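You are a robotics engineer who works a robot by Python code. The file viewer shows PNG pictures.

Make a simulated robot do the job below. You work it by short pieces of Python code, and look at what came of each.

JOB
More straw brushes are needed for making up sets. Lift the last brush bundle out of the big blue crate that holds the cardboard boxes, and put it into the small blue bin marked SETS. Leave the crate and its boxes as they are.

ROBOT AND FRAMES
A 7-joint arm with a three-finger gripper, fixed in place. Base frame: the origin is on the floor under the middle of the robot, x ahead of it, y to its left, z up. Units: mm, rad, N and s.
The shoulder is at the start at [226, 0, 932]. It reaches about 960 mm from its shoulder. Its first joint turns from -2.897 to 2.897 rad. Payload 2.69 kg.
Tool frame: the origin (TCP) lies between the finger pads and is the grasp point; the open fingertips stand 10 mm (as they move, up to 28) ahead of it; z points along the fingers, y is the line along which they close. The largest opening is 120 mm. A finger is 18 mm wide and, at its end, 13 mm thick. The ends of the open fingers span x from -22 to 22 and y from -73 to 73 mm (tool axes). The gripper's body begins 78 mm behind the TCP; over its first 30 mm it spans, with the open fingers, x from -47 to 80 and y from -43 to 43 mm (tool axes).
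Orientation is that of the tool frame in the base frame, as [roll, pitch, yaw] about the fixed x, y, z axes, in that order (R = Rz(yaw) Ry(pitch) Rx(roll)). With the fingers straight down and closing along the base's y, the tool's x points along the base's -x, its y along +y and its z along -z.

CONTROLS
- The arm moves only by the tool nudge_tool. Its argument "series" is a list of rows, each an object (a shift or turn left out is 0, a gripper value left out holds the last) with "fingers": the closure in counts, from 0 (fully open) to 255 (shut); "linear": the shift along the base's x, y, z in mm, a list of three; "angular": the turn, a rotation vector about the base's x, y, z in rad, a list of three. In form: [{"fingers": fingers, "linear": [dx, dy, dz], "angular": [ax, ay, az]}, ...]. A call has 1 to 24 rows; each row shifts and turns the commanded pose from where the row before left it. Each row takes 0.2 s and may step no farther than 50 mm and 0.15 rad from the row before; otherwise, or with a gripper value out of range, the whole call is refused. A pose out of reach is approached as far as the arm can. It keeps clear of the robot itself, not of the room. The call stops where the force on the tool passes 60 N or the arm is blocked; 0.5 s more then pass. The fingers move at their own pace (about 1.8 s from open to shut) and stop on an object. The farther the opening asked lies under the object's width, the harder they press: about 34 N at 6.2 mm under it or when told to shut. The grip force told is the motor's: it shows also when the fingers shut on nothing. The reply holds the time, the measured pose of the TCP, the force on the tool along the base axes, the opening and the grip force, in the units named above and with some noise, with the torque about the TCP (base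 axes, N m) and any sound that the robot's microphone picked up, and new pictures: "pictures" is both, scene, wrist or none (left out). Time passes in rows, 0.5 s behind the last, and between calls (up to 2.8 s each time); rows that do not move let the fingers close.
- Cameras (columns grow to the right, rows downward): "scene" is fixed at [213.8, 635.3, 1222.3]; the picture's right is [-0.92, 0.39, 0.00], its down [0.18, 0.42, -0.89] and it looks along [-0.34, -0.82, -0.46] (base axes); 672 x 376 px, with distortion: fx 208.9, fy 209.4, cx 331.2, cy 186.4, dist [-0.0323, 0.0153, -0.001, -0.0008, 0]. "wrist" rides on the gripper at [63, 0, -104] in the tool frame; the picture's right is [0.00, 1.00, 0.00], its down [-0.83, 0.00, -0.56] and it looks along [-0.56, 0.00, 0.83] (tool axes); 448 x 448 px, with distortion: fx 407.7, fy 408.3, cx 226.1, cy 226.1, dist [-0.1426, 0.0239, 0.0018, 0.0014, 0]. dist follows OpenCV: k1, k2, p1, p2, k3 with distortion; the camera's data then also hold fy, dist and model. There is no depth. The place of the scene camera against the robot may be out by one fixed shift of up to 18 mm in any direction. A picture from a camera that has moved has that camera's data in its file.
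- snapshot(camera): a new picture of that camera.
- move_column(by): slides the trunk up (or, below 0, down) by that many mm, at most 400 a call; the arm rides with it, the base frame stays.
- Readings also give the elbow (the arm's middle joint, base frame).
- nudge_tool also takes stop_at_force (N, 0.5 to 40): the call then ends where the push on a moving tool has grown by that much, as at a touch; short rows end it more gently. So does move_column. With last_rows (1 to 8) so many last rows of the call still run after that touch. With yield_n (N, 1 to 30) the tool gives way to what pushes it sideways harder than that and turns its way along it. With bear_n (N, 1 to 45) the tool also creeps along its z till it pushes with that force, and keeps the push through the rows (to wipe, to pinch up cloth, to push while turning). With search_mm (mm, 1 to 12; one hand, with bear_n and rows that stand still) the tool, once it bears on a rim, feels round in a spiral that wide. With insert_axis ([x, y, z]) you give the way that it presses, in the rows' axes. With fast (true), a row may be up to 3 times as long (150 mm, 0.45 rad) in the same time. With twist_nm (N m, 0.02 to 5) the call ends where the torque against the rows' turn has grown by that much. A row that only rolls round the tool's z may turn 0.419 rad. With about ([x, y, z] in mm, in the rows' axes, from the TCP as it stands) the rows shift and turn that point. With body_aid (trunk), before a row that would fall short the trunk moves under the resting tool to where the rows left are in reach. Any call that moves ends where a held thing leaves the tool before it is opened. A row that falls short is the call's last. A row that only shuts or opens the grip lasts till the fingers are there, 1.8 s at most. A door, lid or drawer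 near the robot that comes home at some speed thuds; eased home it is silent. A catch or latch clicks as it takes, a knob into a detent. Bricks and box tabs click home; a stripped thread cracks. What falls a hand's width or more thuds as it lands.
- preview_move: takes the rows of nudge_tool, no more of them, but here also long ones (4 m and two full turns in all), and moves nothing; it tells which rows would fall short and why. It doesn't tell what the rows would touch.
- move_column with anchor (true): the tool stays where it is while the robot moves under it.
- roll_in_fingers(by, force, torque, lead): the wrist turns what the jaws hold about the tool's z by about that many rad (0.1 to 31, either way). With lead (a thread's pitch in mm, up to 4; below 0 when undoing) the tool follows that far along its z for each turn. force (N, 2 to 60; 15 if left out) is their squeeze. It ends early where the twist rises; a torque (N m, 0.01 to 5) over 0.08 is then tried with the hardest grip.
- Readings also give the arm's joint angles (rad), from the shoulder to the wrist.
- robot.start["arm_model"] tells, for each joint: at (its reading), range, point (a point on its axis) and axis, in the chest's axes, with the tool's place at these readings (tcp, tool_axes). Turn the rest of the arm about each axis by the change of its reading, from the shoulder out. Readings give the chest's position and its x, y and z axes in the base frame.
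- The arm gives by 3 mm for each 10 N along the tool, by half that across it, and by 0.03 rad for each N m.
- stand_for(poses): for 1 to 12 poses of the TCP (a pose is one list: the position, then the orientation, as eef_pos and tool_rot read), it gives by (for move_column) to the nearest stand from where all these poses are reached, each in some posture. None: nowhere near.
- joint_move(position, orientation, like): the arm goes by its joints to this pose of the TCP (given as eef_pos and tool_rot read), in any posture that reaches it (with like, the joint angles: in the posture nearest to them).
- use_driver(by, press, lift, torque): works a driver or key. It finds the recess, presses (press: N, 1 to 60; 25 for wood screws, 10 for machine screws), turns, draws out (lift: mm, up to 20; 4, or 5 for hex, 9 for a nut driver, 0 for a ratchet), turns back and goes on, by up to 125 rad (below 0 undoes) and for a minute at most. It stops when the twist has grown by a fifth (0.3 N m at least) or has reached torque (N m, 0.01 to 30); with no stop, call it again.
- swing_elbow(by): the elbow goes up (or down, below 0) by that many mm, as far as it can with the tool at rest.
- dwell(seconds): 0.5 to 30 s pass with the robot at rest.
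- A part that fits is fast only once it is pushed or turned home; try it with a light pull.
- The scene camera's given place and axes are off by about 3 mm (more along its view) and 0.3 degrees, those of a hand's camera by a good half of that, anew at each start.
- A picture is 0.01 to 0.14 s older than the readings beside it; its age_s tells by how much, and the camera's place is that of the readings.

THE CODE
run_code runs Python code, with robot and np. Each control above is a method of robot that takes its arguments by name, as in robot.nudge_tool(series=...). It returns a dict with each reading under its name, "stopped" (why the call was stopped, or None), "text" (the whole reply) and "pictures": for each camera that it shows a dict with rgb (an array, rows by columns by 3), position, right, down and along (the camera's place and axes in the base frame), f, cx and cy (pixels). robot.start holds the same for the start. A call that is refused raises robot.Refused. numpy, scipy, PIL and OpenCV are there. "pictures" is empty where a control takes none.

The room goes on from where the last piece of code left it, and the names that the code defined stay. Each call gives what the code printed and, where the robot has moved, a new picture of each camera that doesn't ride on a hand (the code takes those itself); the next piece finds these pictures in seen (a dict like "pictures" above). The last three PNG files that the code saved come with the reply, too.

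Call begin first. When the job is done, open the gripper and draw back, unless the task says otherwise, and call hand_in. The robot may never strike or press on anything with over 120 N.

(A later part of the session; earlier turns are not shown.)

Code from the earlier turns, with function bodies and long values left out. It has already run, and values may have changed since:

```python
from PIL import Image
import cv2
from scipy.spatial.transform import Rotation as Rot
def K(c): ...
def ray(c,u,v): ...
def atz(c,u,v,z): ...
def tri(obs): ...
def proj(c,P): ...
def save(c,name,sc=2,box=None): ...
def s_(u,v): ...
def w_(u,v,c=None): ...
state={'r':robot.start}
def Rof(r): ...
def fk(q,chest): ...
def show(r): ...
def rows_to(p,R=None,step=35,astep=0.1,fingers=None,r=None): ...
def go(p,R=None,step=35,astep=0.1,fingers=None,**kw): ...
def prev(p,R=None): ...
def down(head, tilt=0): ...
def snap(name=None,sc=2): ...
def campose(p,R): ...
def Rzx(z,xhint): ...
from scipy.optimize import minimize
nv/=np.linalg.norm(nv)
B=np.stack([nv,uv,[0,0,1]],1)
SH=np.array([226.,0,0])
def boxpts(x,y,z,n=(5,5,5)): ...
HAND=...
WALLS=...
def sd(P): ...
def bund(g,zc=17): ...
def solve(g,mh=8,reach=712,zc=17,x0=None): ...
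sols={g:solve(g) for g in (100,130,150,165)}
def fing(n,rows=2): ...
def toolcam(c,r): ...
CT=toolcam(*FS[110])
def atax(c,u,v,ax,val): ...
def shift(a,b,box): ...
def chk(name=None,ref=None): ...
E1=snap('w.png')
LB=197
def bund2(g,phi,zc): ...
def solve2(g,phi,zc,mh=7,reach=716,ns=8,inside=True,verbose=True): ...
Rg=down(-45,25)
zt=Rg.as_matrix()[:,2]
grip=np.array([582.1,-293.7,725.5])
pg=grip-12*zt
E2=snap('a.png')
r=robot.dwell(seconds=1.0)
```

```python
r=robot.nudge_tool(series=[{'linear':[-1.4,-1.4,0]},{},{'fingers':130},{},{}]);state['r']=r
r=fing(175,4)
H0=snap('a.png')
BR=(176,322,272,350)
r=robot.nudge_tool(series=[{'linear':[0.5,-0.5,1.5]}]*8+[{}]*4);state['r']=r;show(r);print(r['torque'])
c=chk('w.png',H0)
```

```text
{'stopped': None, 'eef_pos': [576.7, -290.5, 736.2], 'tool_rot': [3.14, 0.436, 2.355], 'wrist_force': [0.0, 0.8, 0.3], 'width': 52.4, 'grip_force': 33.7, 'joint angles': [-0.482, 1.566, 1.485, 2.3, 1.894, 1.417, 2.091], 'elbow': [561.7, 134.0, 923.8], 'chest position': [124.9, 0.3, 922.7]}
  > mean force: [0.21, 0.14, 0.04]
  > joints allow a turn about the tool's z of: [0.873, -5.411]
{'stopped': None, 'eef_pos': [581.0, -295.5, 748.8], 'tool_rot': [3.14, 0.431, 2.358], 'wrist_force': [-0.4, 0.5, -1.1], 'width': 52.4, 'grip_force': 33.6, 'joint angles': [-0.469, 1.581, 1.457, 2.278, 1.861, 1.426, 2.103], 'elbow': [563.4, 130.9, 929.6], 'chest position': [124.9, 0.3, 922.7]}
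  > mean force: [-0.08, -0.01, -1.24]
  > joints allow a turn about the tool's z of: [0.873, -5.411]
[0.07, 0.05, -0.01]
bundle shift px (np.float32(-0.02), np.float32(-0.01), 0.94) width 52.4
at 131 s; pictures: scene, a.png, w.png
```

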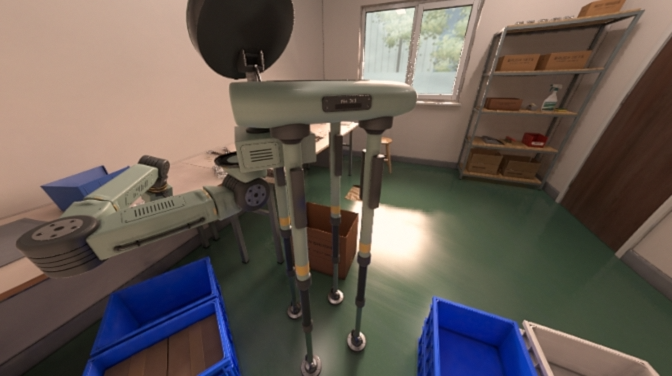

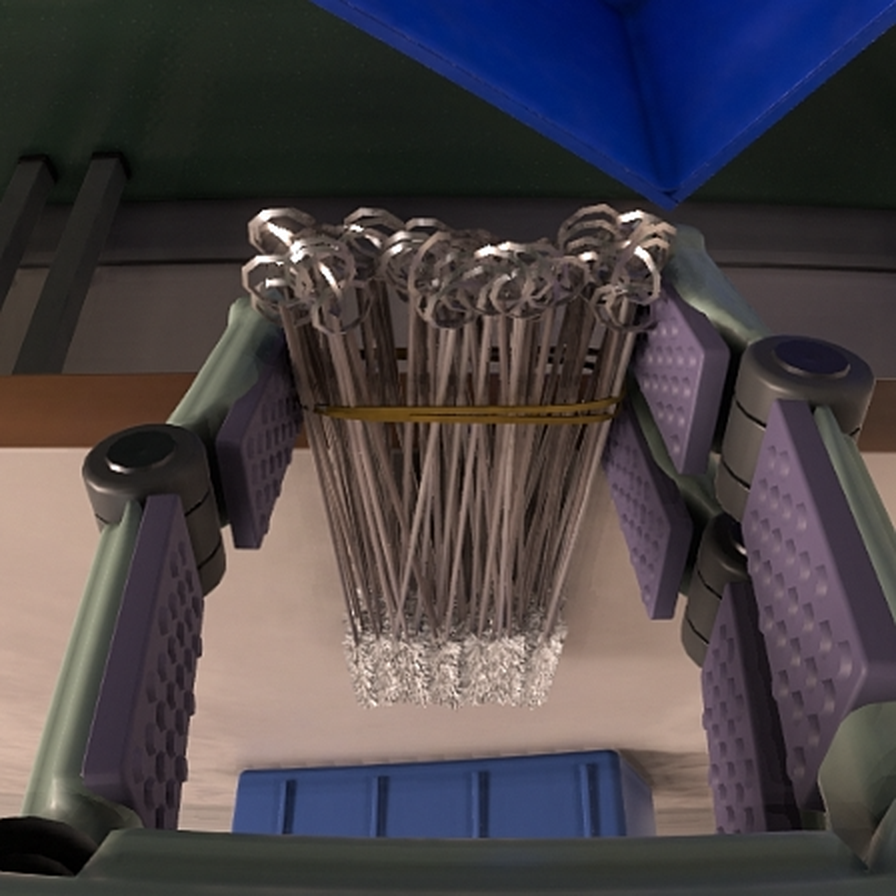

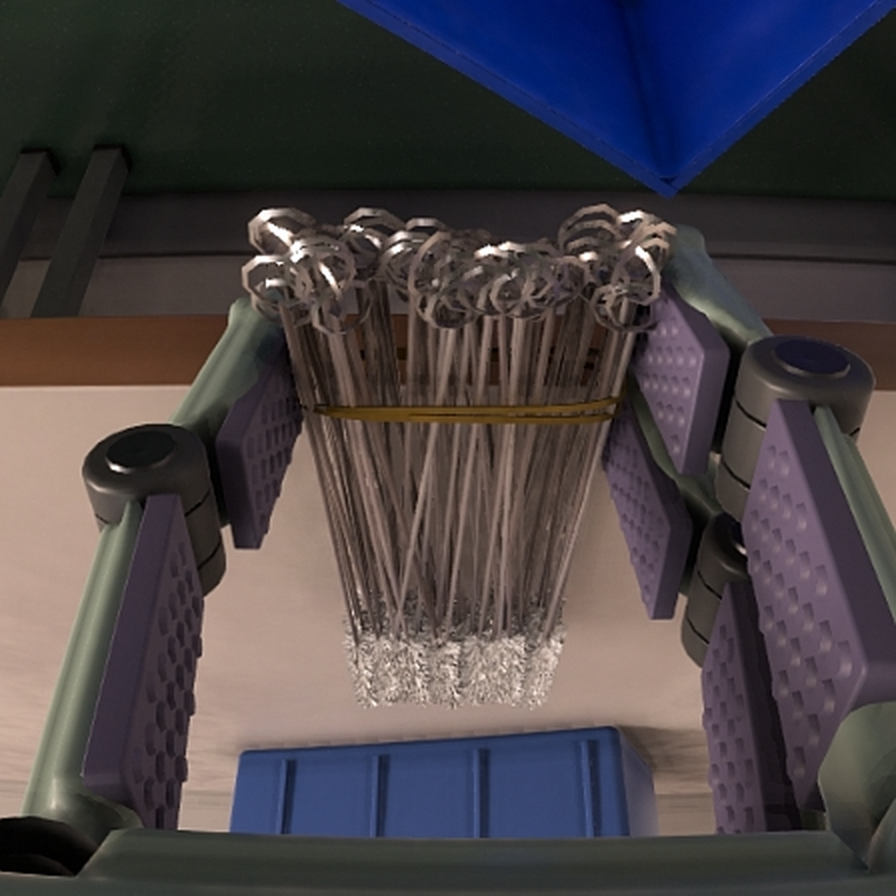

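```python
r=go([600,-320,790],None,step=8);chk(None,H0)
r=go([635,-430,860],down(-45,0),step=8,astep=0.04);chk(None,H0)
print(robot.preview_move(series=[{'angular':[0,0,np.radians(250)/24]}]*24)['text'])
for k in range(3):
    r=robot.nudge_tool(series=[{'angular':[0,0,np.radians(240)/72]}]*24);state['r']=r
    c=chk(None,H0)
    if r['stopped']: break
show(r);save(c,'w.png')
```

```text
{'stopped': None, 'eef_pos': [600.7, -319.5, 788.8], 'tool_rot': [3.138, 0.433, 2.357], 'wrist_force': [0.6, -0.1, -1.2], 'width': 52.4, 'grip_force': 33.5, 'joint angles': [-0.396, 1.642, 1.377, 2.159, 1.766, 1.456, 2.149], 'elbow': [567.9, 106.1, 953.4], 'chest position': [125.0, 0.3, 922.7]}
  > joints allow a turn about the tool's z of: [0.873, -5.236]
bundle shift px (np.float32(-0.03), np.float32(-0.02), 0.87) width 52.4
{'stopped': None, 'eef_pos': [633.9, -428.5, 861.7], 'tool_rot': [-3.136, 0.009, 2.356], 'wrist_force': [-0.3, 0.0, -0.7], 'width': 52.4, 'grip_force': 34.1, 'joint angles': [0.141, 1.796, 1.391, 1.3, 1.398, 1.791, 2.447], 'elbow': [566.2, -84.3, 1008.8], 'chest position': [124.9, 0.4, 922.7]}
  > joints allow a turn about the tool's z of: [0.524, -5.585]
bundle shift px (np.float32(-0.07), np.float32(-0.09), 0.75) width 52.4
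every row is in reach
bundle shift px (np.float32(169.17), np.float32(-203.72), 0.2) width 52.4
bundle shift px (np.float32(129.41), np.float32(-92.06), 0.18) width 52.4
bundle shift px (np.float32(-0.21), np.float32(-0.19), 0.29) width 52.4
{'stopped': None, 'eef_pos': [634.9, -429.9, 861.0], 'tool_rot': [-3.132, 0.003, 0.255], 'wrist_force': [0.5, -0.3, -1.5], 'width': 52.4, 'grip_force': 33.6, 'joint angles': [0.141, 1.974, 1.632, 1.279, 1.164, 1.635, -1.676], 'elbow': [549.4, -83.9, 1061.3], 'chest position': [124.9, 0.3, 922.8]}
  > joints allow a turn about the tool's z of: [4.712, -1.396]
at 152 s; pictures: scene, w.png
```

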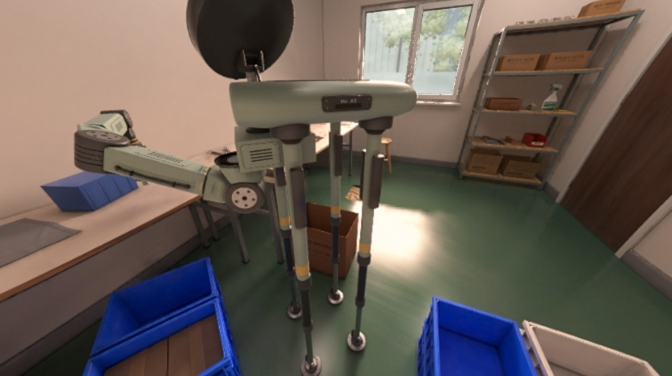

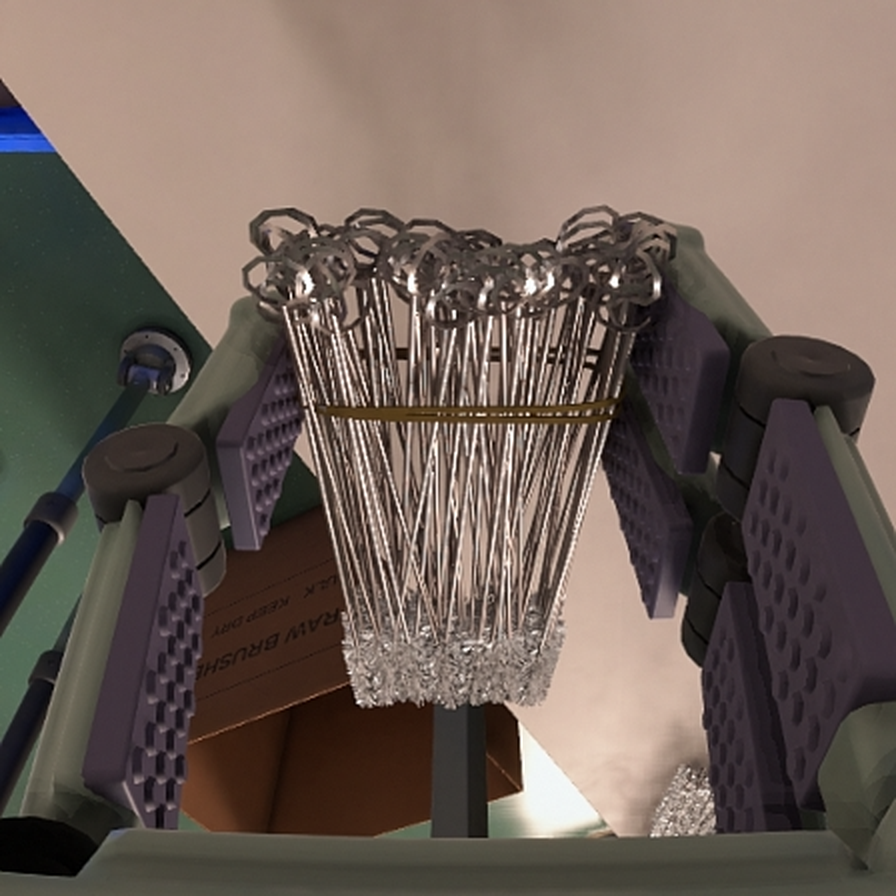

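```python
r=robot.move_column(by=100);state['r']=r;show(r)
BU,COM=bund2(163,25,12)
print(proj(CT,BU[[0,1,2,3,-4,-3,-2,-1]])*2)
pF,RF=solve2(163,25,12,mh=7,reach=714,ns=10)
print(pF,RF.as_euler('xyz'))
def clear(p,R):
    M=B.T@R.as_matrix();q=B.T@(np.array(p)-SH);w=q-235*M[:,2]
    return 'hand',sd(HAND@M.T+q).round(),'bundle',sd(BU@M.T+q).round(),'low',round((BU@M.T+q)[:,2].min()-722),'wrist r',round(float(np.linalg.norm([w[0],w[1],w[2]-state['r']['chest position'][2]])))
for dz,dn in [(0,0),(30,0),(60,-3),(100,-8),(140,-15)]:
    print(dz,clear(pF+[0,0,dz]+nv*dn,RF))
pP=pF+[0,0,145]-nv*15
prev(pP,RF)
```

```text
{'stopped': None, 'eef_pos': [635.6, -430.9, 959.9], 'tool_rot': [-3.132, 0.004, 0.253], 'wrist_force': [0.2, 0.1, -1.0], 'width': 52.4, 'grip_force': 34.1, 'joint angles': [0.143, 1.977, 1.632, 1.274, 1.161, 1.639, -1.67], 'elbow': [551.9, -83.8, 1159.8], 'chest position': [127.4, 0.5, 1020.2]}
[[361.    693.676]
 [363.379 647.318]
 [547.161 694.162]
 [544.734 647.79 ]
 [239.899 258.588]
 [251.321 204.731]
 [683.056 259.939]
 [670.958 206.037]]
163 25 12 tcp [ 871. -205.  846.] z [ 0.736 -0.24  -0.633] axis [0.165 0.819 0.55 ] com h 70 low 1 high 157 wrist [ 698. -149.  994.]
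    [ -0.   8.   0. 123.  64.  34.  21.   6.   0.  -0.  -0.  34.  15.   0.   8.]
[ 924.424 -559.974  845.722] [ 2.299 -0.317  0.54 ]
0 ('hand', array([  7.,  15.,   7., 130.,  71.]), 'bundle', array([38., 27., 12.,  6., -0.]), 'low', 1, 'wrist r', 714)
30 ('hand', array([ 29.,  37.,  18., 147., 101.]), 'bundle', array([38., 36., 24., 11., 30.]), 'low', 31, 'wrist r', 714)
60 ('hand', array([ 50.,  51.,  29., 166., 131.]), 'bundle', array([35., 43., 49., 38., 60.]), 'low', 61, 'wrist r', 712)
100 ('hand', array([ 77.,  78.,  61., 195., 171.]), 'bundle', array([ 30.,  60.,  82.,  54., 100.]), 'low', 101, 'wrist r', 710)
140 ('hand', array([104., 114.,  99., 225., 211.]), 'bundle', array([ 35.,  89., 115.,  85., 140.]), 'low', 141, 'wrist r', 709)
every row is in reach
at 154 s; pictures: scene
```

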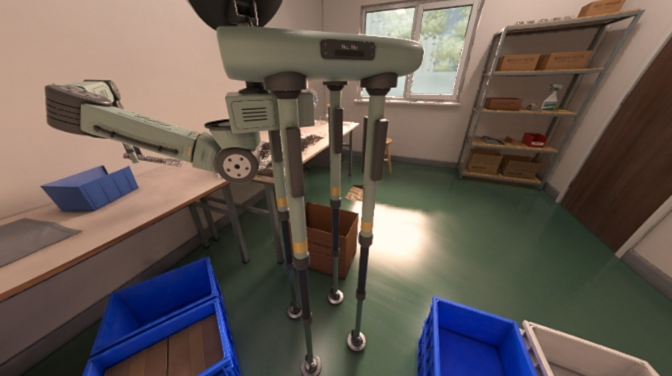

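```python
r=go(np.array(state['r']['eef_pos'])+[0,0,35],None,step=10)
p0=np.array(r['eef_pos']);R0_=Rof(r);rv=(RF*R0_.inv()).as_rotvec()
for t in np.linspace(0,1,6): print(clear(p0+(pP-p0)*t,Rot.from_rotvec(rv*t)*R0_))
r=go(pP,RF,step=10,astep=0.035)
P1=snap('w.png')
def overlay(c,name,r=None):
    im=cv2.resize(c['rgb'],None,fx=2,fy=2,interpolation=cv2.INTER_CUBIC).copy()
    for loop,col in [([(869,-461,844),(1003,-523,844),(903,-733,844),(772,-667,844)],(255,255,0)),([(996,-527,722),(901,-726,722),(786,-677,722),(883,-472,722)],(0,255,0))]:
        for i in range(4):
            a,b=np.array(loop[i],float),np.array(loop[(i+1)%4],float);P=a+np.linspace(0,1,25)[:,None]*(b-a)
            D=P-c['position'];dep=D@c['along'];ok=dep>0.7*np.linalg.norm(D,axis=1)
            if ok.any():
                for q in proj(c,P[ok])*2+.5: cv2.circle(im,(int(q[0]),int(q[1])),2,col,-1)
    Image.fromarray(im).save(name)
overlay(P1,'w.png')
```

```text
{'stopped': None, 'eef_pos': [633.8, -429.3, 994.7], 'tool_rot': [-3.132, 0.004, 0.253], 'wrist_force': [0.2, 0.3, -1.3], 'width': 52.4, 'grip_force': 33.9, 'joint angles': [0.159, 2.018, 1.607, 1.218, 1.134, 1.695, -1.648], 'elbow': [544.4, -86.0, 1173.4], 'chest position': [127.3, 0.5, 1020.3]}
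  > joints allow a turn about the tool's z of: [4.712, -1.396]
('hand', array([219., 345., 234., 286., 247.]), 'bundle', array([235., 357., 243., 310., 229.]), 'low', 185, 'wrist r', 630)
('hand', array([177., 290., 195., 258., 240.]), 'bundle', array([197., 306., 206., 255., 187.]), 'low', 169, 'wrist r', 643)
('hand', array([152., 242., 164., 234., 232.]), 'bundle', array([155., 261., 174., 194., 157.]), 'low', 157, 'wrist r', 655)
('hand', array([121., 203., 123., 226., 225.]), 'bundle', array([ 96., 216., 136., 136., 148.]), 'low', 149, 'wrist r', 669)
('hand', array([ 99., 166., 106., 228., 220.]), 'bundle', array([ 39., 153., 119.,  97., 144.]), 'low', 145, 'wrist r', 687)
('hand', array([109., 119., 103., 228., 216.]), 'bundle', array([ 39.,  92., 119.,  89., 145.]), 'low', 146, 'wrist r', 709)
{'stopped': None, 'eef_pos': [912.0, -554.5, 992.9], 'tool_rot': [2.289, -0.316, 0.543], 'wrist_force': [-0.3, 0.1, -0.8], 'width': 52.4, 'grip_force': 33.7, 'joint angles': [0.351, 1.756, 1.611, 0.609, 1.648, 0.826, -1.436], 'elbow': [545.0, -154.8, 1089.5], 'chest position': [127.4, 0.3, 1023.9]}
  > joints allow a turn about the tool's z of: [4.363, -1.571]
at 162 s; pictures: scene, w.png
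```

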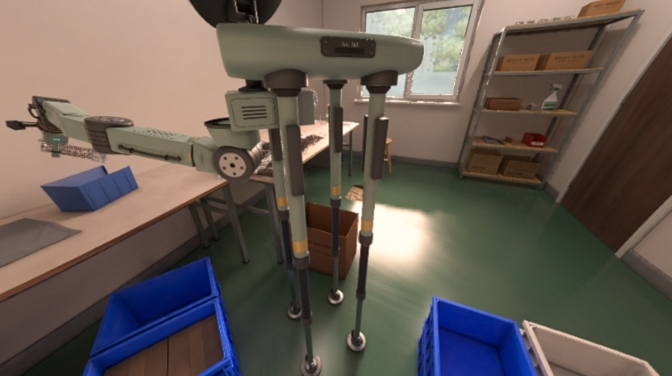

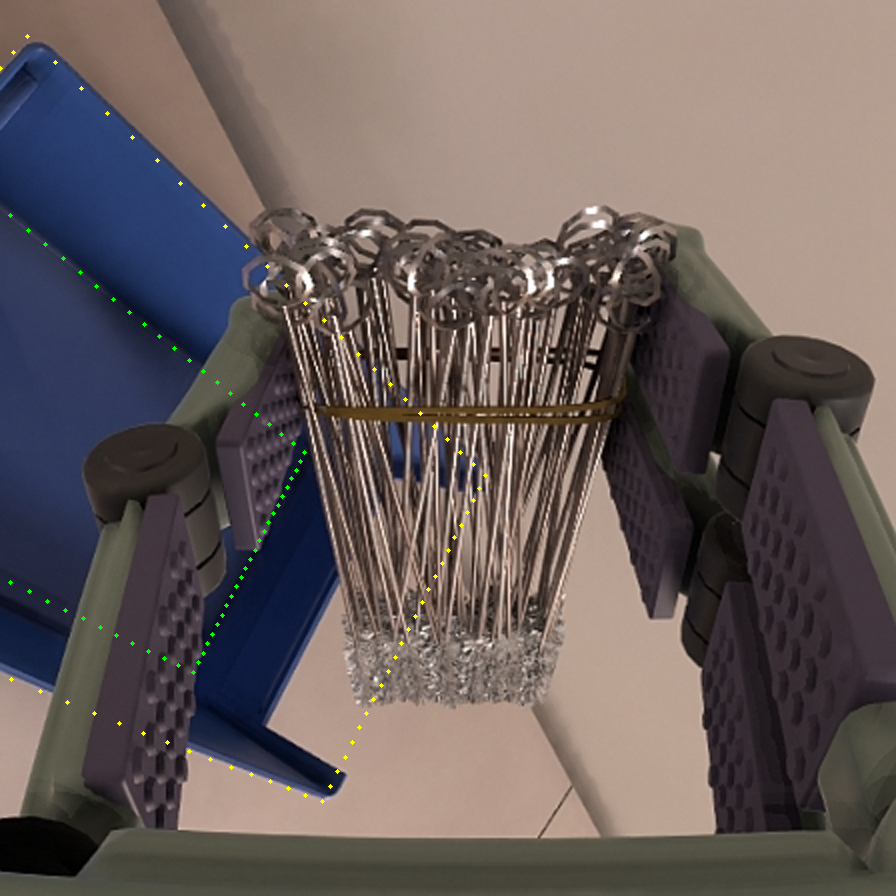

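```python
r=go(pF+[0,0,70]-nv*3,RF,step=8,astep=0.03);print(clear(r['eef_pos'],Rof(r)))
P2=snap();overlay(P2,'a.png')
r=go(pF+[0,0,22],RF,step=4,astep=0.03,stop_at_force=2.5)
r=robot.dwell(seconds=1.5);state['r']=r;show(r);print(clear(r['eef_pos'],Rof(r)))
P3=snap();overlay(P3,'w.png')
s=robot.snapshot(camera='scene')['pictures']['scene'];save(s,'s.png',6,(0,90,170,230))
```

```text
{'stopped': None, 'eef_pos': [920.1, -558.2, 914.4], 'tool_rot': [2.297, -0.314, 0.542], 'wrist_force': [0.7, 0.5, -0.6], 'width': 52.4, 'grip_force': 33.7, 'joint angles': [0.363, 1.649, 1.644, 0.585, 1.681, 0.73, -1.442], 'elbow': [546.8, -160.1, 1053.0], 'chest position': [127.4, 0.3, 1023.9]}
  > joints allow a turn about the tool's z of: [4.363, -1.571]
('hand', array([ 55.,  57.,  35., 172., 139.]), 'bundle', array([33., 48., 56., 41., 69.]), 'low', 70, 'wrist r', 710)
{'stopped': None, 'eef_pos': [924.9, -557.7, 867.2], 'tool_rot': [2.3, -0.318, 0.542], 'wrist_force': [-0.6, 0.7, -1.1], 'width': 52.4, 'grip_force': 33.6, 'joint angles': [0.386, 1.585, 1.655, 0.532, 1.691, 0.672, -1.414], 'elbow': [544.3, -169.0, 1025.1], 'chest position': [127.4, 0.2, 1023.9]}
  > joints allow a turn about the tool's z of: [4.363, -1.571]
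{'stopped': None, 'eef_pos': [924.9, -557.7, 867.7], 'tool_rot': [2.3, -0.318, 0.542], 'wrist_force': [-0.7, -0.5, -0.8], 'width': 52.4, 'grip_force': 33.9, 'joint angles': [0.386, 1.585, 1.655, 0.532, 1.689, 0.672, -1.412], 'elbow': [544.3, -169.0, 1025.1], 'chest position': [127.4, 0.3, 1023.9]}
  > mean force: [0.0, -0.01, -0.94]
('hand', array([ 23.,  34.,  13., 144.,  93.]), 'bundle', array([38., 34., 16., 10., 22.]), 'low', 23, 'wrist r', 713)
at 169 s; pictures: scene, a.png, w.png, s.png
```

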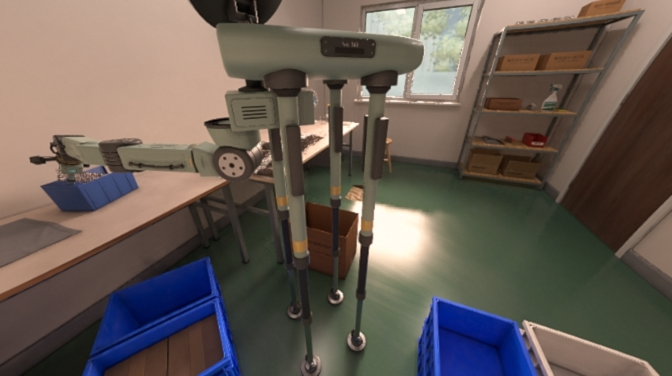

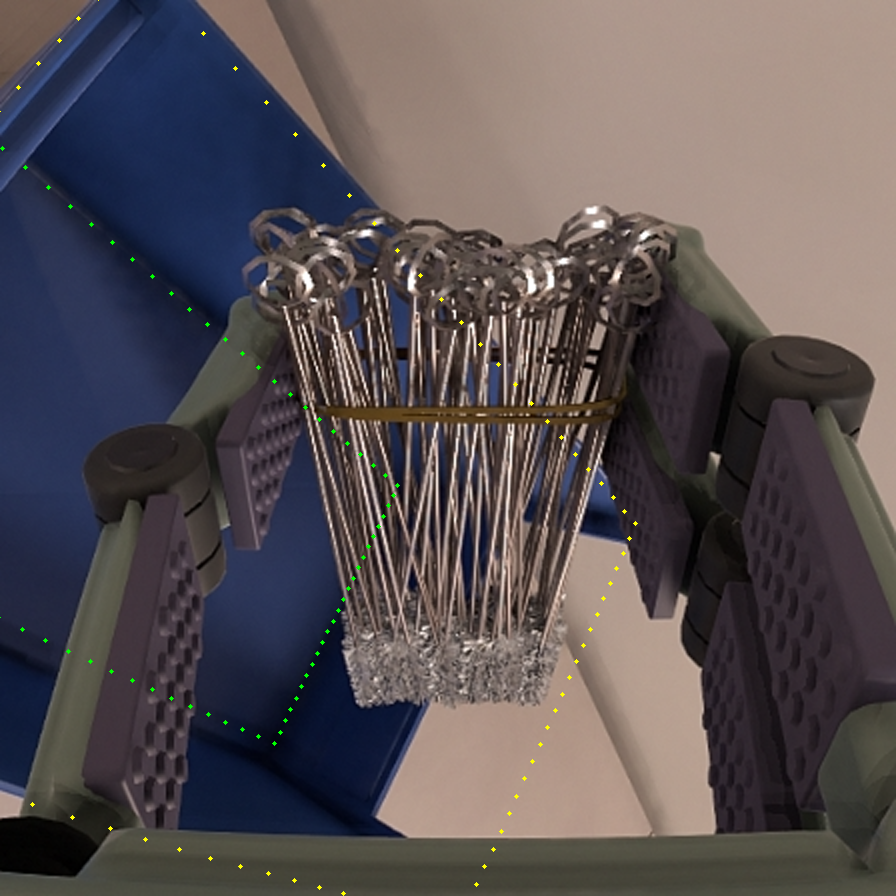

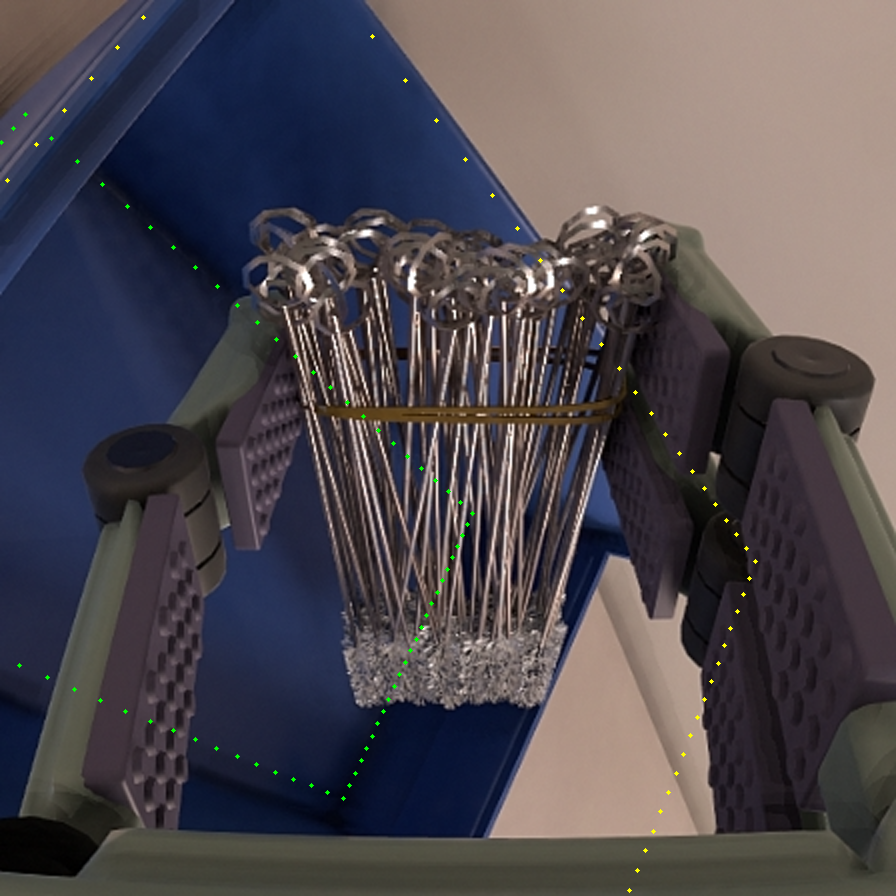

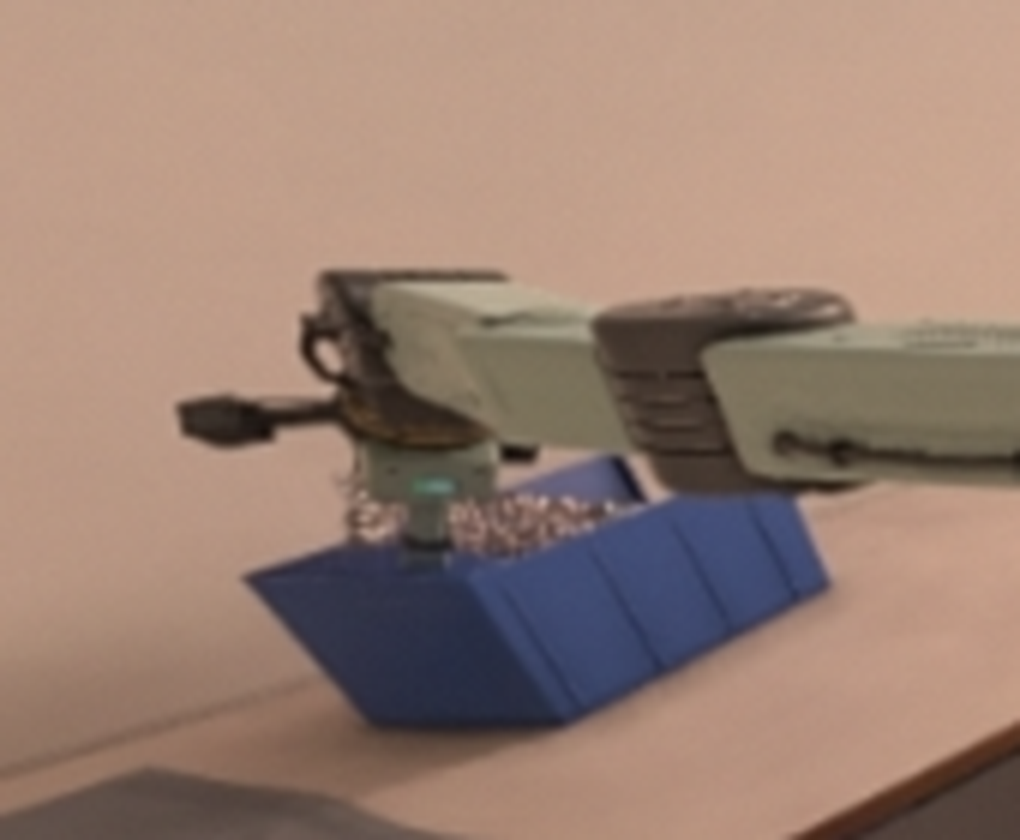

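```python
for i in range(8):
    dz=-4 if i<4 else -2
    r=robot.nudge_tool(series=[{'linear':[0,0,dz/4]}]*4,stop_at_force=2);st=r['stopped']
    r=robot.dwell(seconds=1.2);state['r']=r
    print(r['eef_pos'],r['mean force'],r['torque'],st,clear(r['eef_pos'],Rof(r)))
    if st or r['mean force'][2]>-0.6: break
P4=snap();overlay(P4,'w.png');print(shift(P3,P4,BR))
s=robot.snapshot(camera='scene')['pictures']['scene'];save(s,'s.png',6,(0,90,170,230))
```

```text
[925.7, -559.1, 864.9] [0.16, -0.13, -0.99] [0.07, 0.0, -0.02] None ('hand', array([ 22.,  31.,  13., 142.,  90.]), 'bundle', array([39., 32., 15.,  8., 19.]), 'low', 20, 'wrist r', 715)
[925.3, -559.1, 861.0] [-0.05, -0.14, -0.96] [0.03, -0.02, 0.04] None ('hand', array([ 18.,  28.,  12., 139.,  86.]), 'bundle', array([39., 31., 12.,  7., 15.]), 'low', 16, 'wrist r', 714)
[925.2, -560.5, 855.6] [0.38, -0.02, -0.88] [0.05, -0.05, -0.02] None ('hand', array([ 15.,  23.,  11., 135.,  81.]), 'bundle', array([39., 29., 12.,  6., 10.]), 'low', 11, 'wrist r', 715)
[925.4, -559.3, 852.8] [0.05, 0.01, -0.92] [0.05, -0.03, 0.02] None ('hand', array([ 12.,  20.,   9., 134.,  78.]), 'bundle', array([39., 28., 11.,  7.,  7.]), 'low', 8, 'wrist r', 715)
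[924.6, -558.5, 851.5] [0.11, 0.09, -0.88] [0.06, -0.03, 0.02] None ('hand', array([ 10.,  20.,   8., 134.,  77.]), 'bundle', array([38., 29., 11.,  7.,  6.]), 'low', 7, 'wrist r', 714)
[925.9, -559.8, 848.8] [-0.41, -0.35, -1.04] [0.04, -0.03, 0.0] None ('hand', array([ 10.,  17.,   8., 132.,  74.]), 'bundle', array([39., 27., 11.,  7.,  3.]), 'low', 4, 'wrist r', 716)
[925.0, -559.4, 846.8] [0.08, -0.04, -1.09] [0.06, 0.0, 0.03] None ('hand', array([  8.,  15.,   7., 131.,  72.]), 'bundle', array([38., 27., 11.,  7.,  1.]), 'low', 2, 'wrist r', 715)
[925.7, -558.9, 846.4] [-0.05, -0.09, -0.94] [0.07, -0.01, -0.01] None ('hand', array([  8.,  15.,   6., 131.,  71.]), 'bundle', array([39., 26., 10.,  8.,  1.]), 'low', 2, 'wrist r', 715)
(np.float32(-0.14), np.float32(-0.11), 0.74)
at 187 s; pictures: scene, w.png, s.png
```

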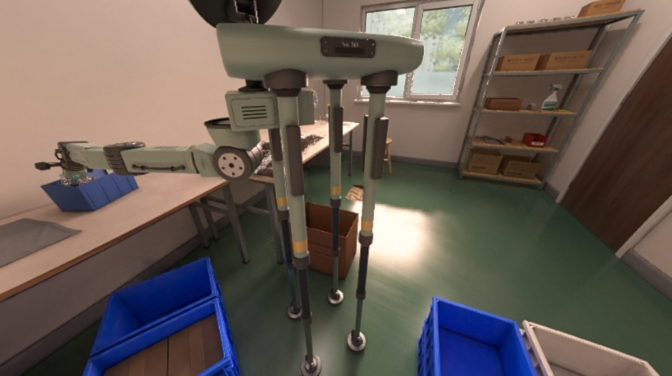

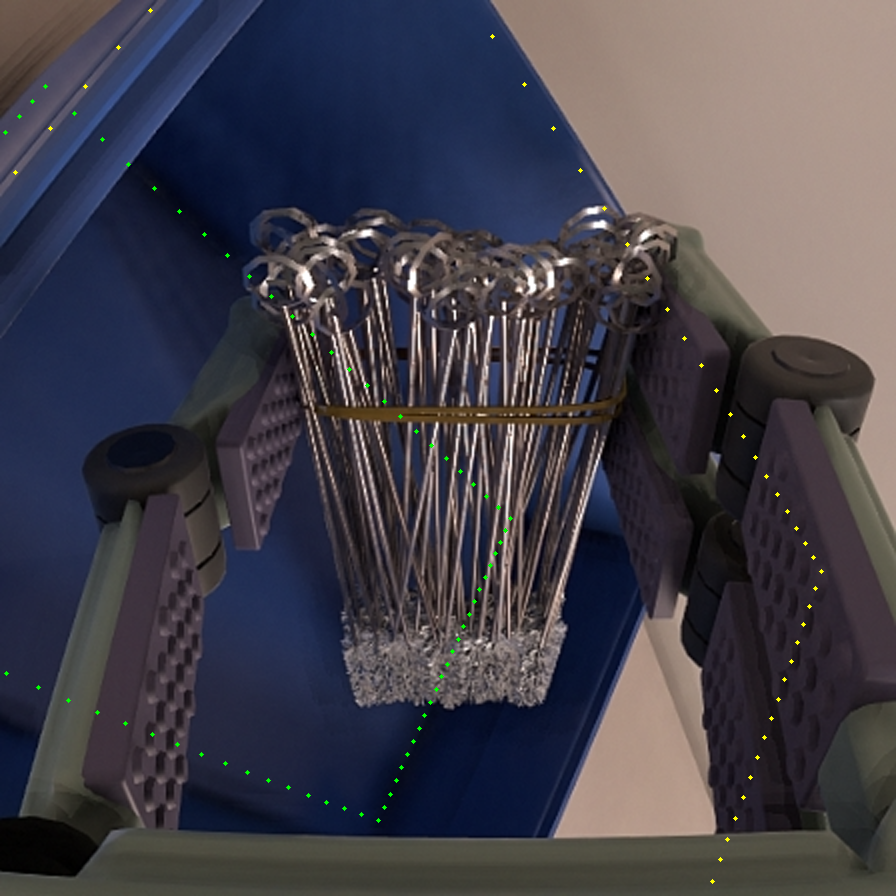

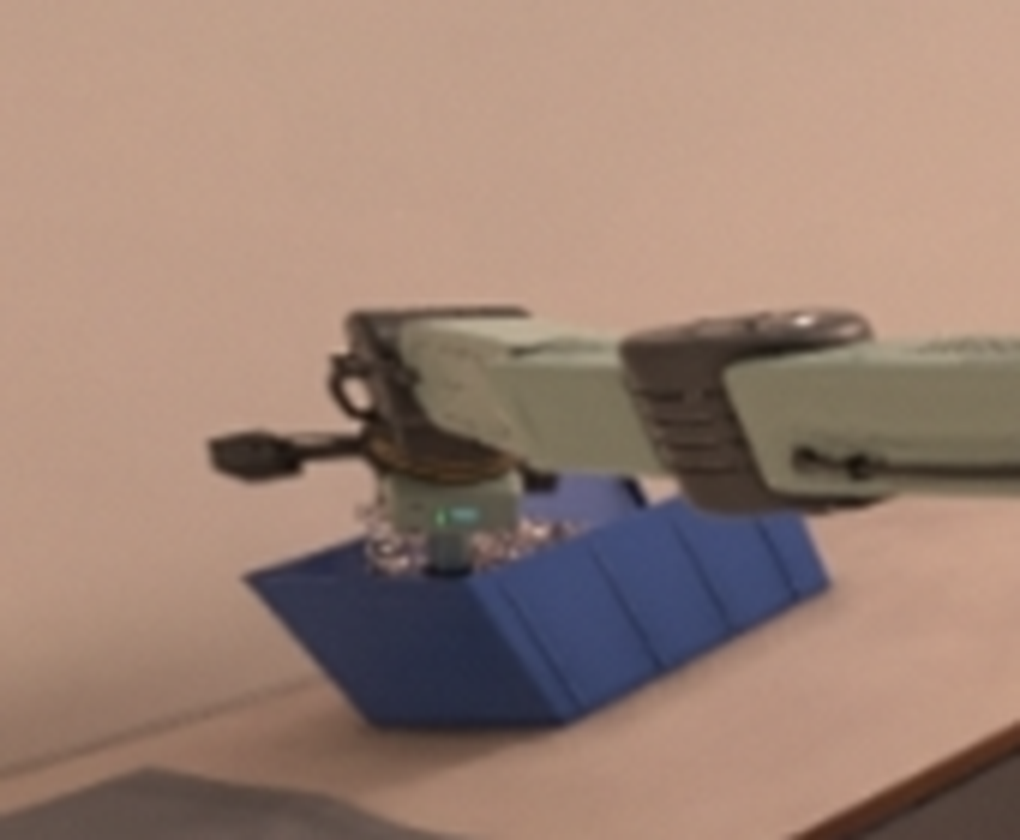

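```python
print('knuckle at 68',atax(CT,72,458,0,11),atax(CT,12,480,0,9),'at 50',atax(CT,146,450,0,11),atax(CT,88,470,0,9))
def fingerpts(op):
    h=op/2;P=[]
    for sg,xs in((-1,(-10,10)),(1,(-23,23))):
        for x in xs:
            for a,b in [((h+13,28),(h+15,0)),((h+15,0),(h+21,-12)),((h+21,-12),(43,-78))]:
                for t in np.linspace(0,1,10): P.append([x,sg*(a[0]+(b[0]-a[0])*t),a[1]+(b[1]-a[1])*t])
    return np.array(P)
def fclear(op,p=None,R=None):
    r=state['r'];p=r['eef_pos'] if p is None else p;R=R or Rof(r)
    return sd(fingerpts(op)@(B.T@R.as_matrix()).T+B.T@(np.array(p)-SH)).round()
for op in(52,62,68,76): print(op,fclear(op))
for i in range(4):
    r=robot.nudge_tool(series=[{'linear':[0,0,-0.5]}]*4,stop_at_force=2);st=r['stopped']
    r=robot.dwell(seconds=1.5);state['r']=r
    print(r['eef_pos'],r['mean force'],r['torque'],st,clear(r['eef_pos'],Rof(r)))
    if st or r['mean force'][2]>-0.6: break
P5=snap();overlay(P5,'w.png');print(shift(P4,P5,BR))
```

```text
knuckle at 68 [ 11.    -47.143 -25.576] [  9.    -54.8   -27.412] at 50 [ 11.    -38.315 -23.824] [  9.    -45.722 -25.234]
52 [ 10.  19.   8. 130.  75.]
62 [ 10.  23.   7. 129.  71.]
68 [  9.  23.   6. 128.  69.]
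76 [  8.  23.   4. 128.  66.]
[926.3, -559.4, 843.5] [0.04, 0.1, -1.13] [0.04, -0.05, 0.01] None ('hand', array([  6.,  12.,   5., 130.,  69.]), 'bundle', array([40., 25., 11.,  7., -2.]), 'low', -1, 'wrist r', 716)
[926.5, -557.9, 841.4] [0.06, 0.15, -0.48] [0.02, 0.04, 0.04] None ('hand', array([  4.,  11.,   3., 130.,  66.]), 'bundle', array([39., 25.,  9.,  9., -4.]), 'low', -3, 'wrist r', 715)
(np.float32(-0.02), np.float32(-0.01), 0.9)
at 192 s; pictures: scene, w.png
```

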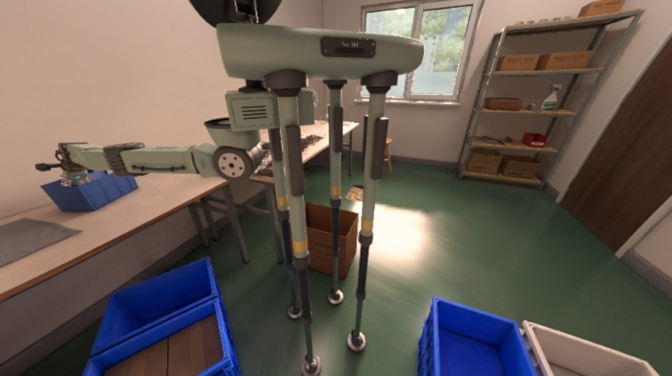

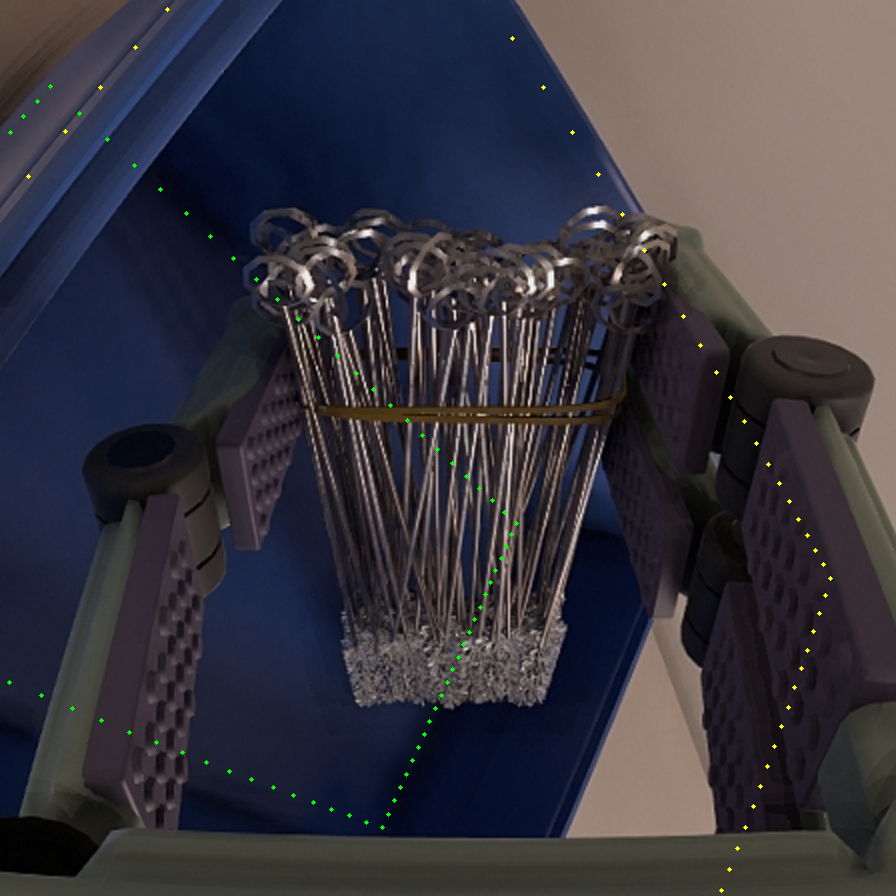

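```python
r=fing(134,5)
c=snap();overlay(c,'w.png')
s=robot.snapshot(camera='scene')['pictures']['scene'];save(s,'s.png',6,(0,90,170,230))
```

```text
{'stopped': None, 'eef_pos': [926.5, -557.8, 841.2], 'tool_rot': [2.305, -0.32, 0.539], 'wrist_force': [-0.4, 0.6, -0.3], 'width': 57.5, 'grip_force': 0.1, 'joint angles': [0.401, 1.546, 1.662, 0.503, 1.698, 0.637, -1.403], 'elbow': [542.6, -172.1, 1011.6], 'chest position': [127.3, 0.3, 1024.0]}
  > mean force: [-0.03, 0.02, -0.31]
  > joints allow a turn about the tool's z of: [4.363, -1.571]
at 194 s; pictures: scene, w.png, s.png
```

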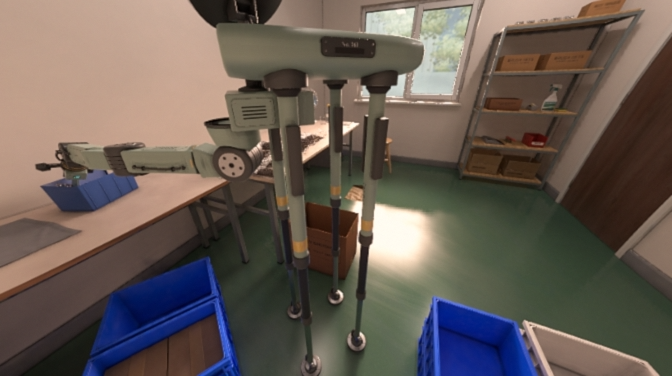

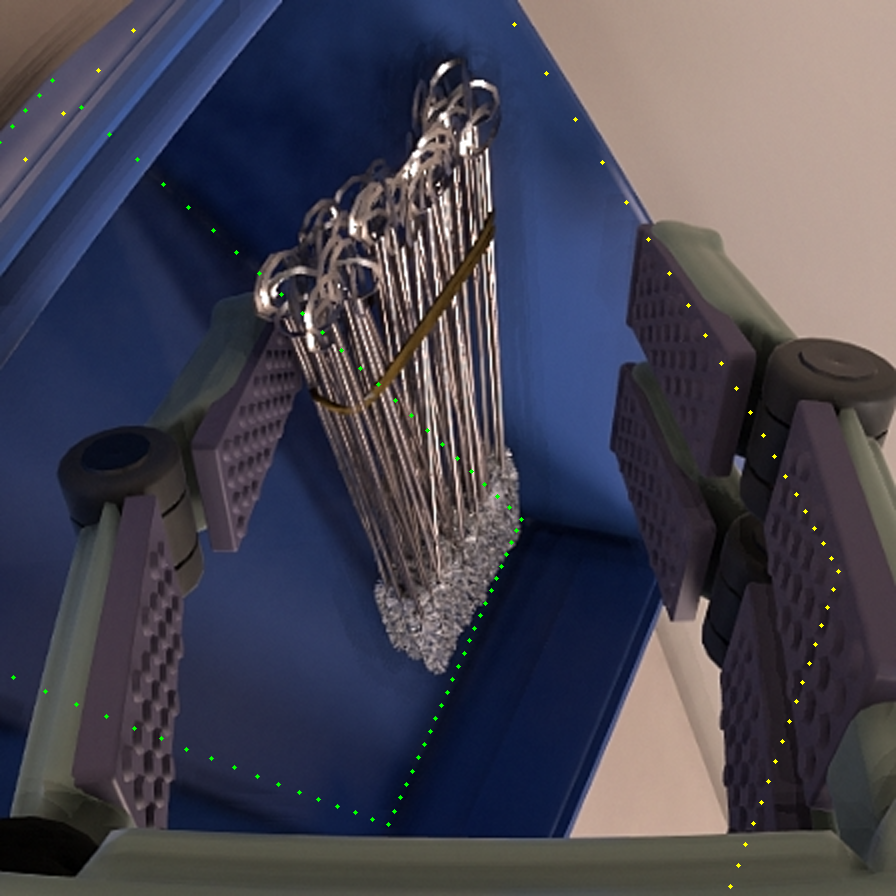

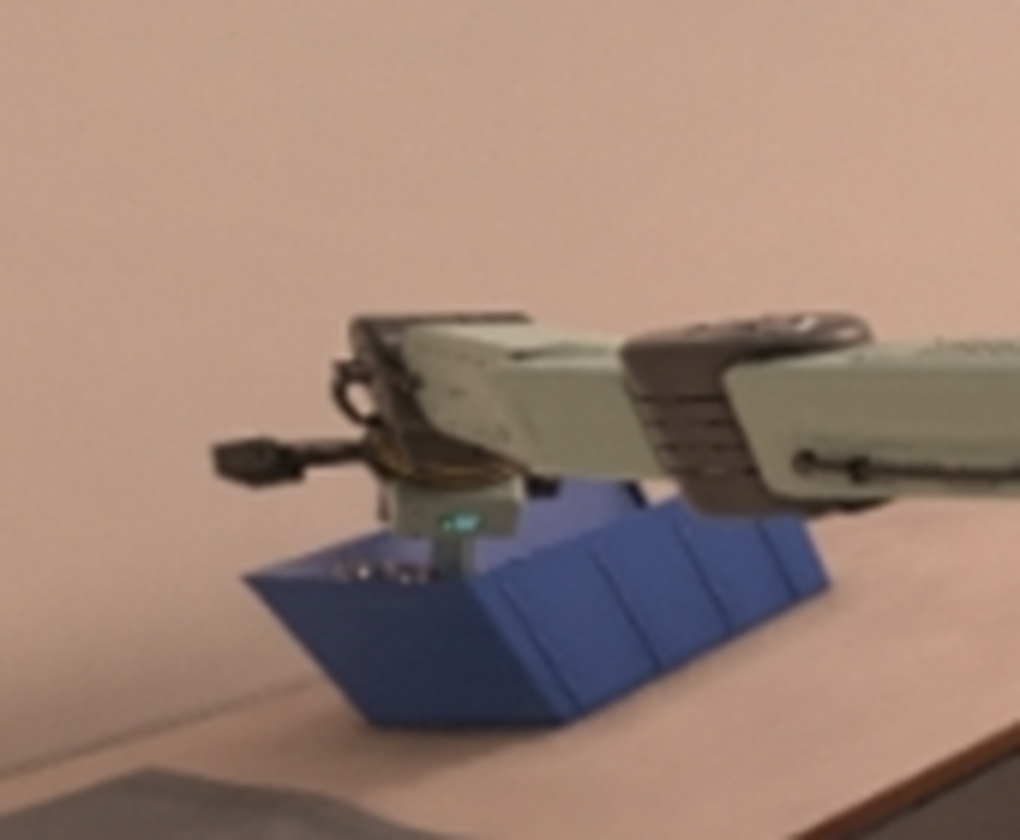

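```python
print(fclear(68))
r=robot.nudge_tool(series=[{'fingers':n} for n in (126,118,110)]+[{}]*6);state['r']=r;show(r)
c=snap();overlay(c,'w.png')
```

```text
[  6.  20.   4. 127.  64.]
{'stopped': None, 'eef_pos': [926.6, -557.8, 841.0], 'tool_rot': [2.305, -0.32, 0.539], 'wrist_force': [-0.2, 0.7, -0.8], 'width': 68.0, 'grip_force': 0.1, 'joint angles': [0.403, 1.546, 1.662, 0.503, 1.696, 0.637, -1.401], 'elbow': [542.6, -172.1, 1011.6], 'chest position': [127.3, 0.3, 1024.0]}
  > mean force: [-0.01, -0.01, -0.49]
  > joints allow a turn about the tool's z of: [4.363, -1.571]
at 196 s; pictures: scene, w.png
```

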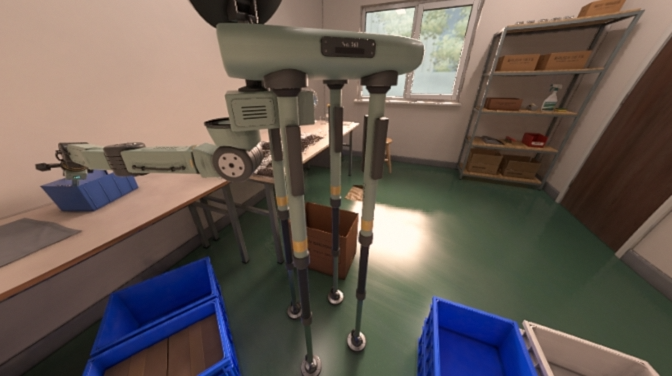

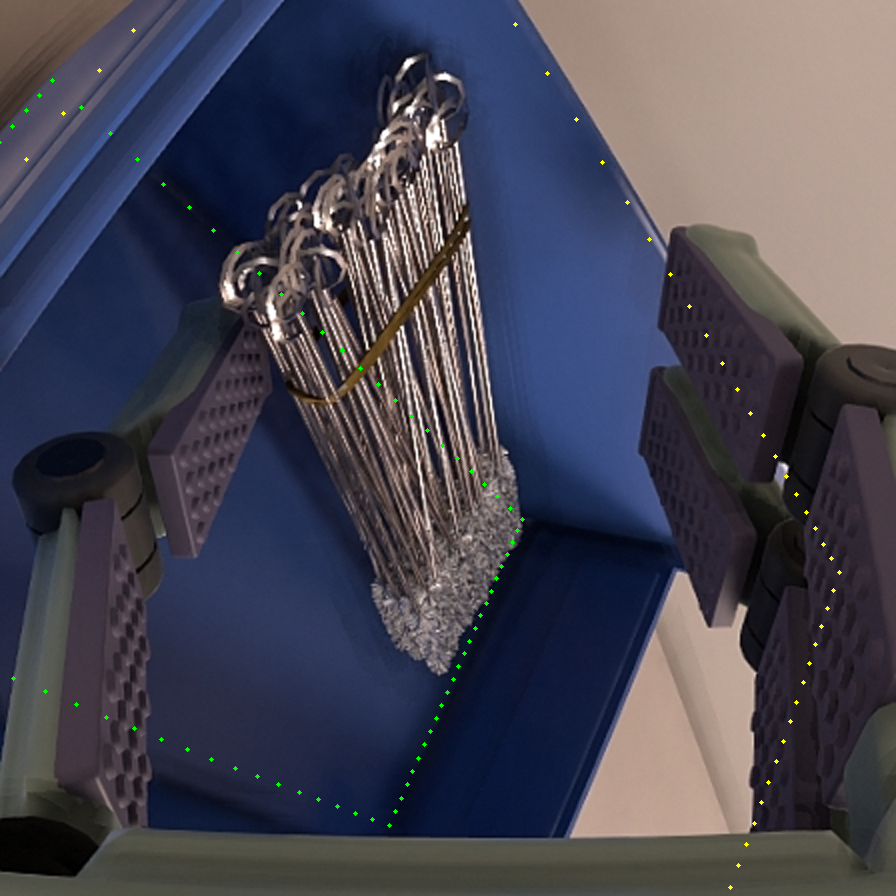

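```python
dv=B@np.array([-.72,-0.03,.69]);p0=np.array(state['r']['eef_pos'])
for d in (0,5,10,20,30,50): print(d,fclear(68,p0+dv*d),clear(p0+dv*d,Rof(state['r']))[1])
r=robot.nudge_tool(series=[{'linear':(dv*1.2).tolist()}]*18+[{}]*5);state['r']=r;show(r)
c=snap();overlay(c,'w.png')
```

```text
0 [  6.  20.   4. 127.  64.] [  4.  11.   3. 130.  66.]
5 [  6.  23.   4. 128.  67.] [  4.  16.   4. 131.  70.]
10 [  5.  27.   5. 130.  71.] [  5.  21.   6. 133.  73.]
20 [  5.  35.   6. 133.  78.] [  5.  31.   8. 136.  80.]
30 [  4.  44.   8. 137.  85.] [  5.  41.  11. 140.  87.]
50 [  3.  63.  11. 145.  98.] [  7.  61.  16. 148. 101.]
{'stopped': None, 'eef_pos': [910.3, -553.5, 855.5], 'tool_rot': [2.305, -0.32, 0.539], 'wrist_force': [-0.2, -0.1, 0.2], 'width': 68.0, 'grip_force': 0.0, 'joint angles': [0.311, 1.593, 1.712, 0.707, 1.775, 0.656, -1.578], 'elbow': [557.4, -143.6, 1026.1], 'chest position': [127.3, 0.3, 1024.0]}
  > mean force: [-0.21, 0.38, -0.34]
  > joints allow a turn about the tool's z of: [4.538, -1.396]
at 201 s; pictures: scene, w.png
```

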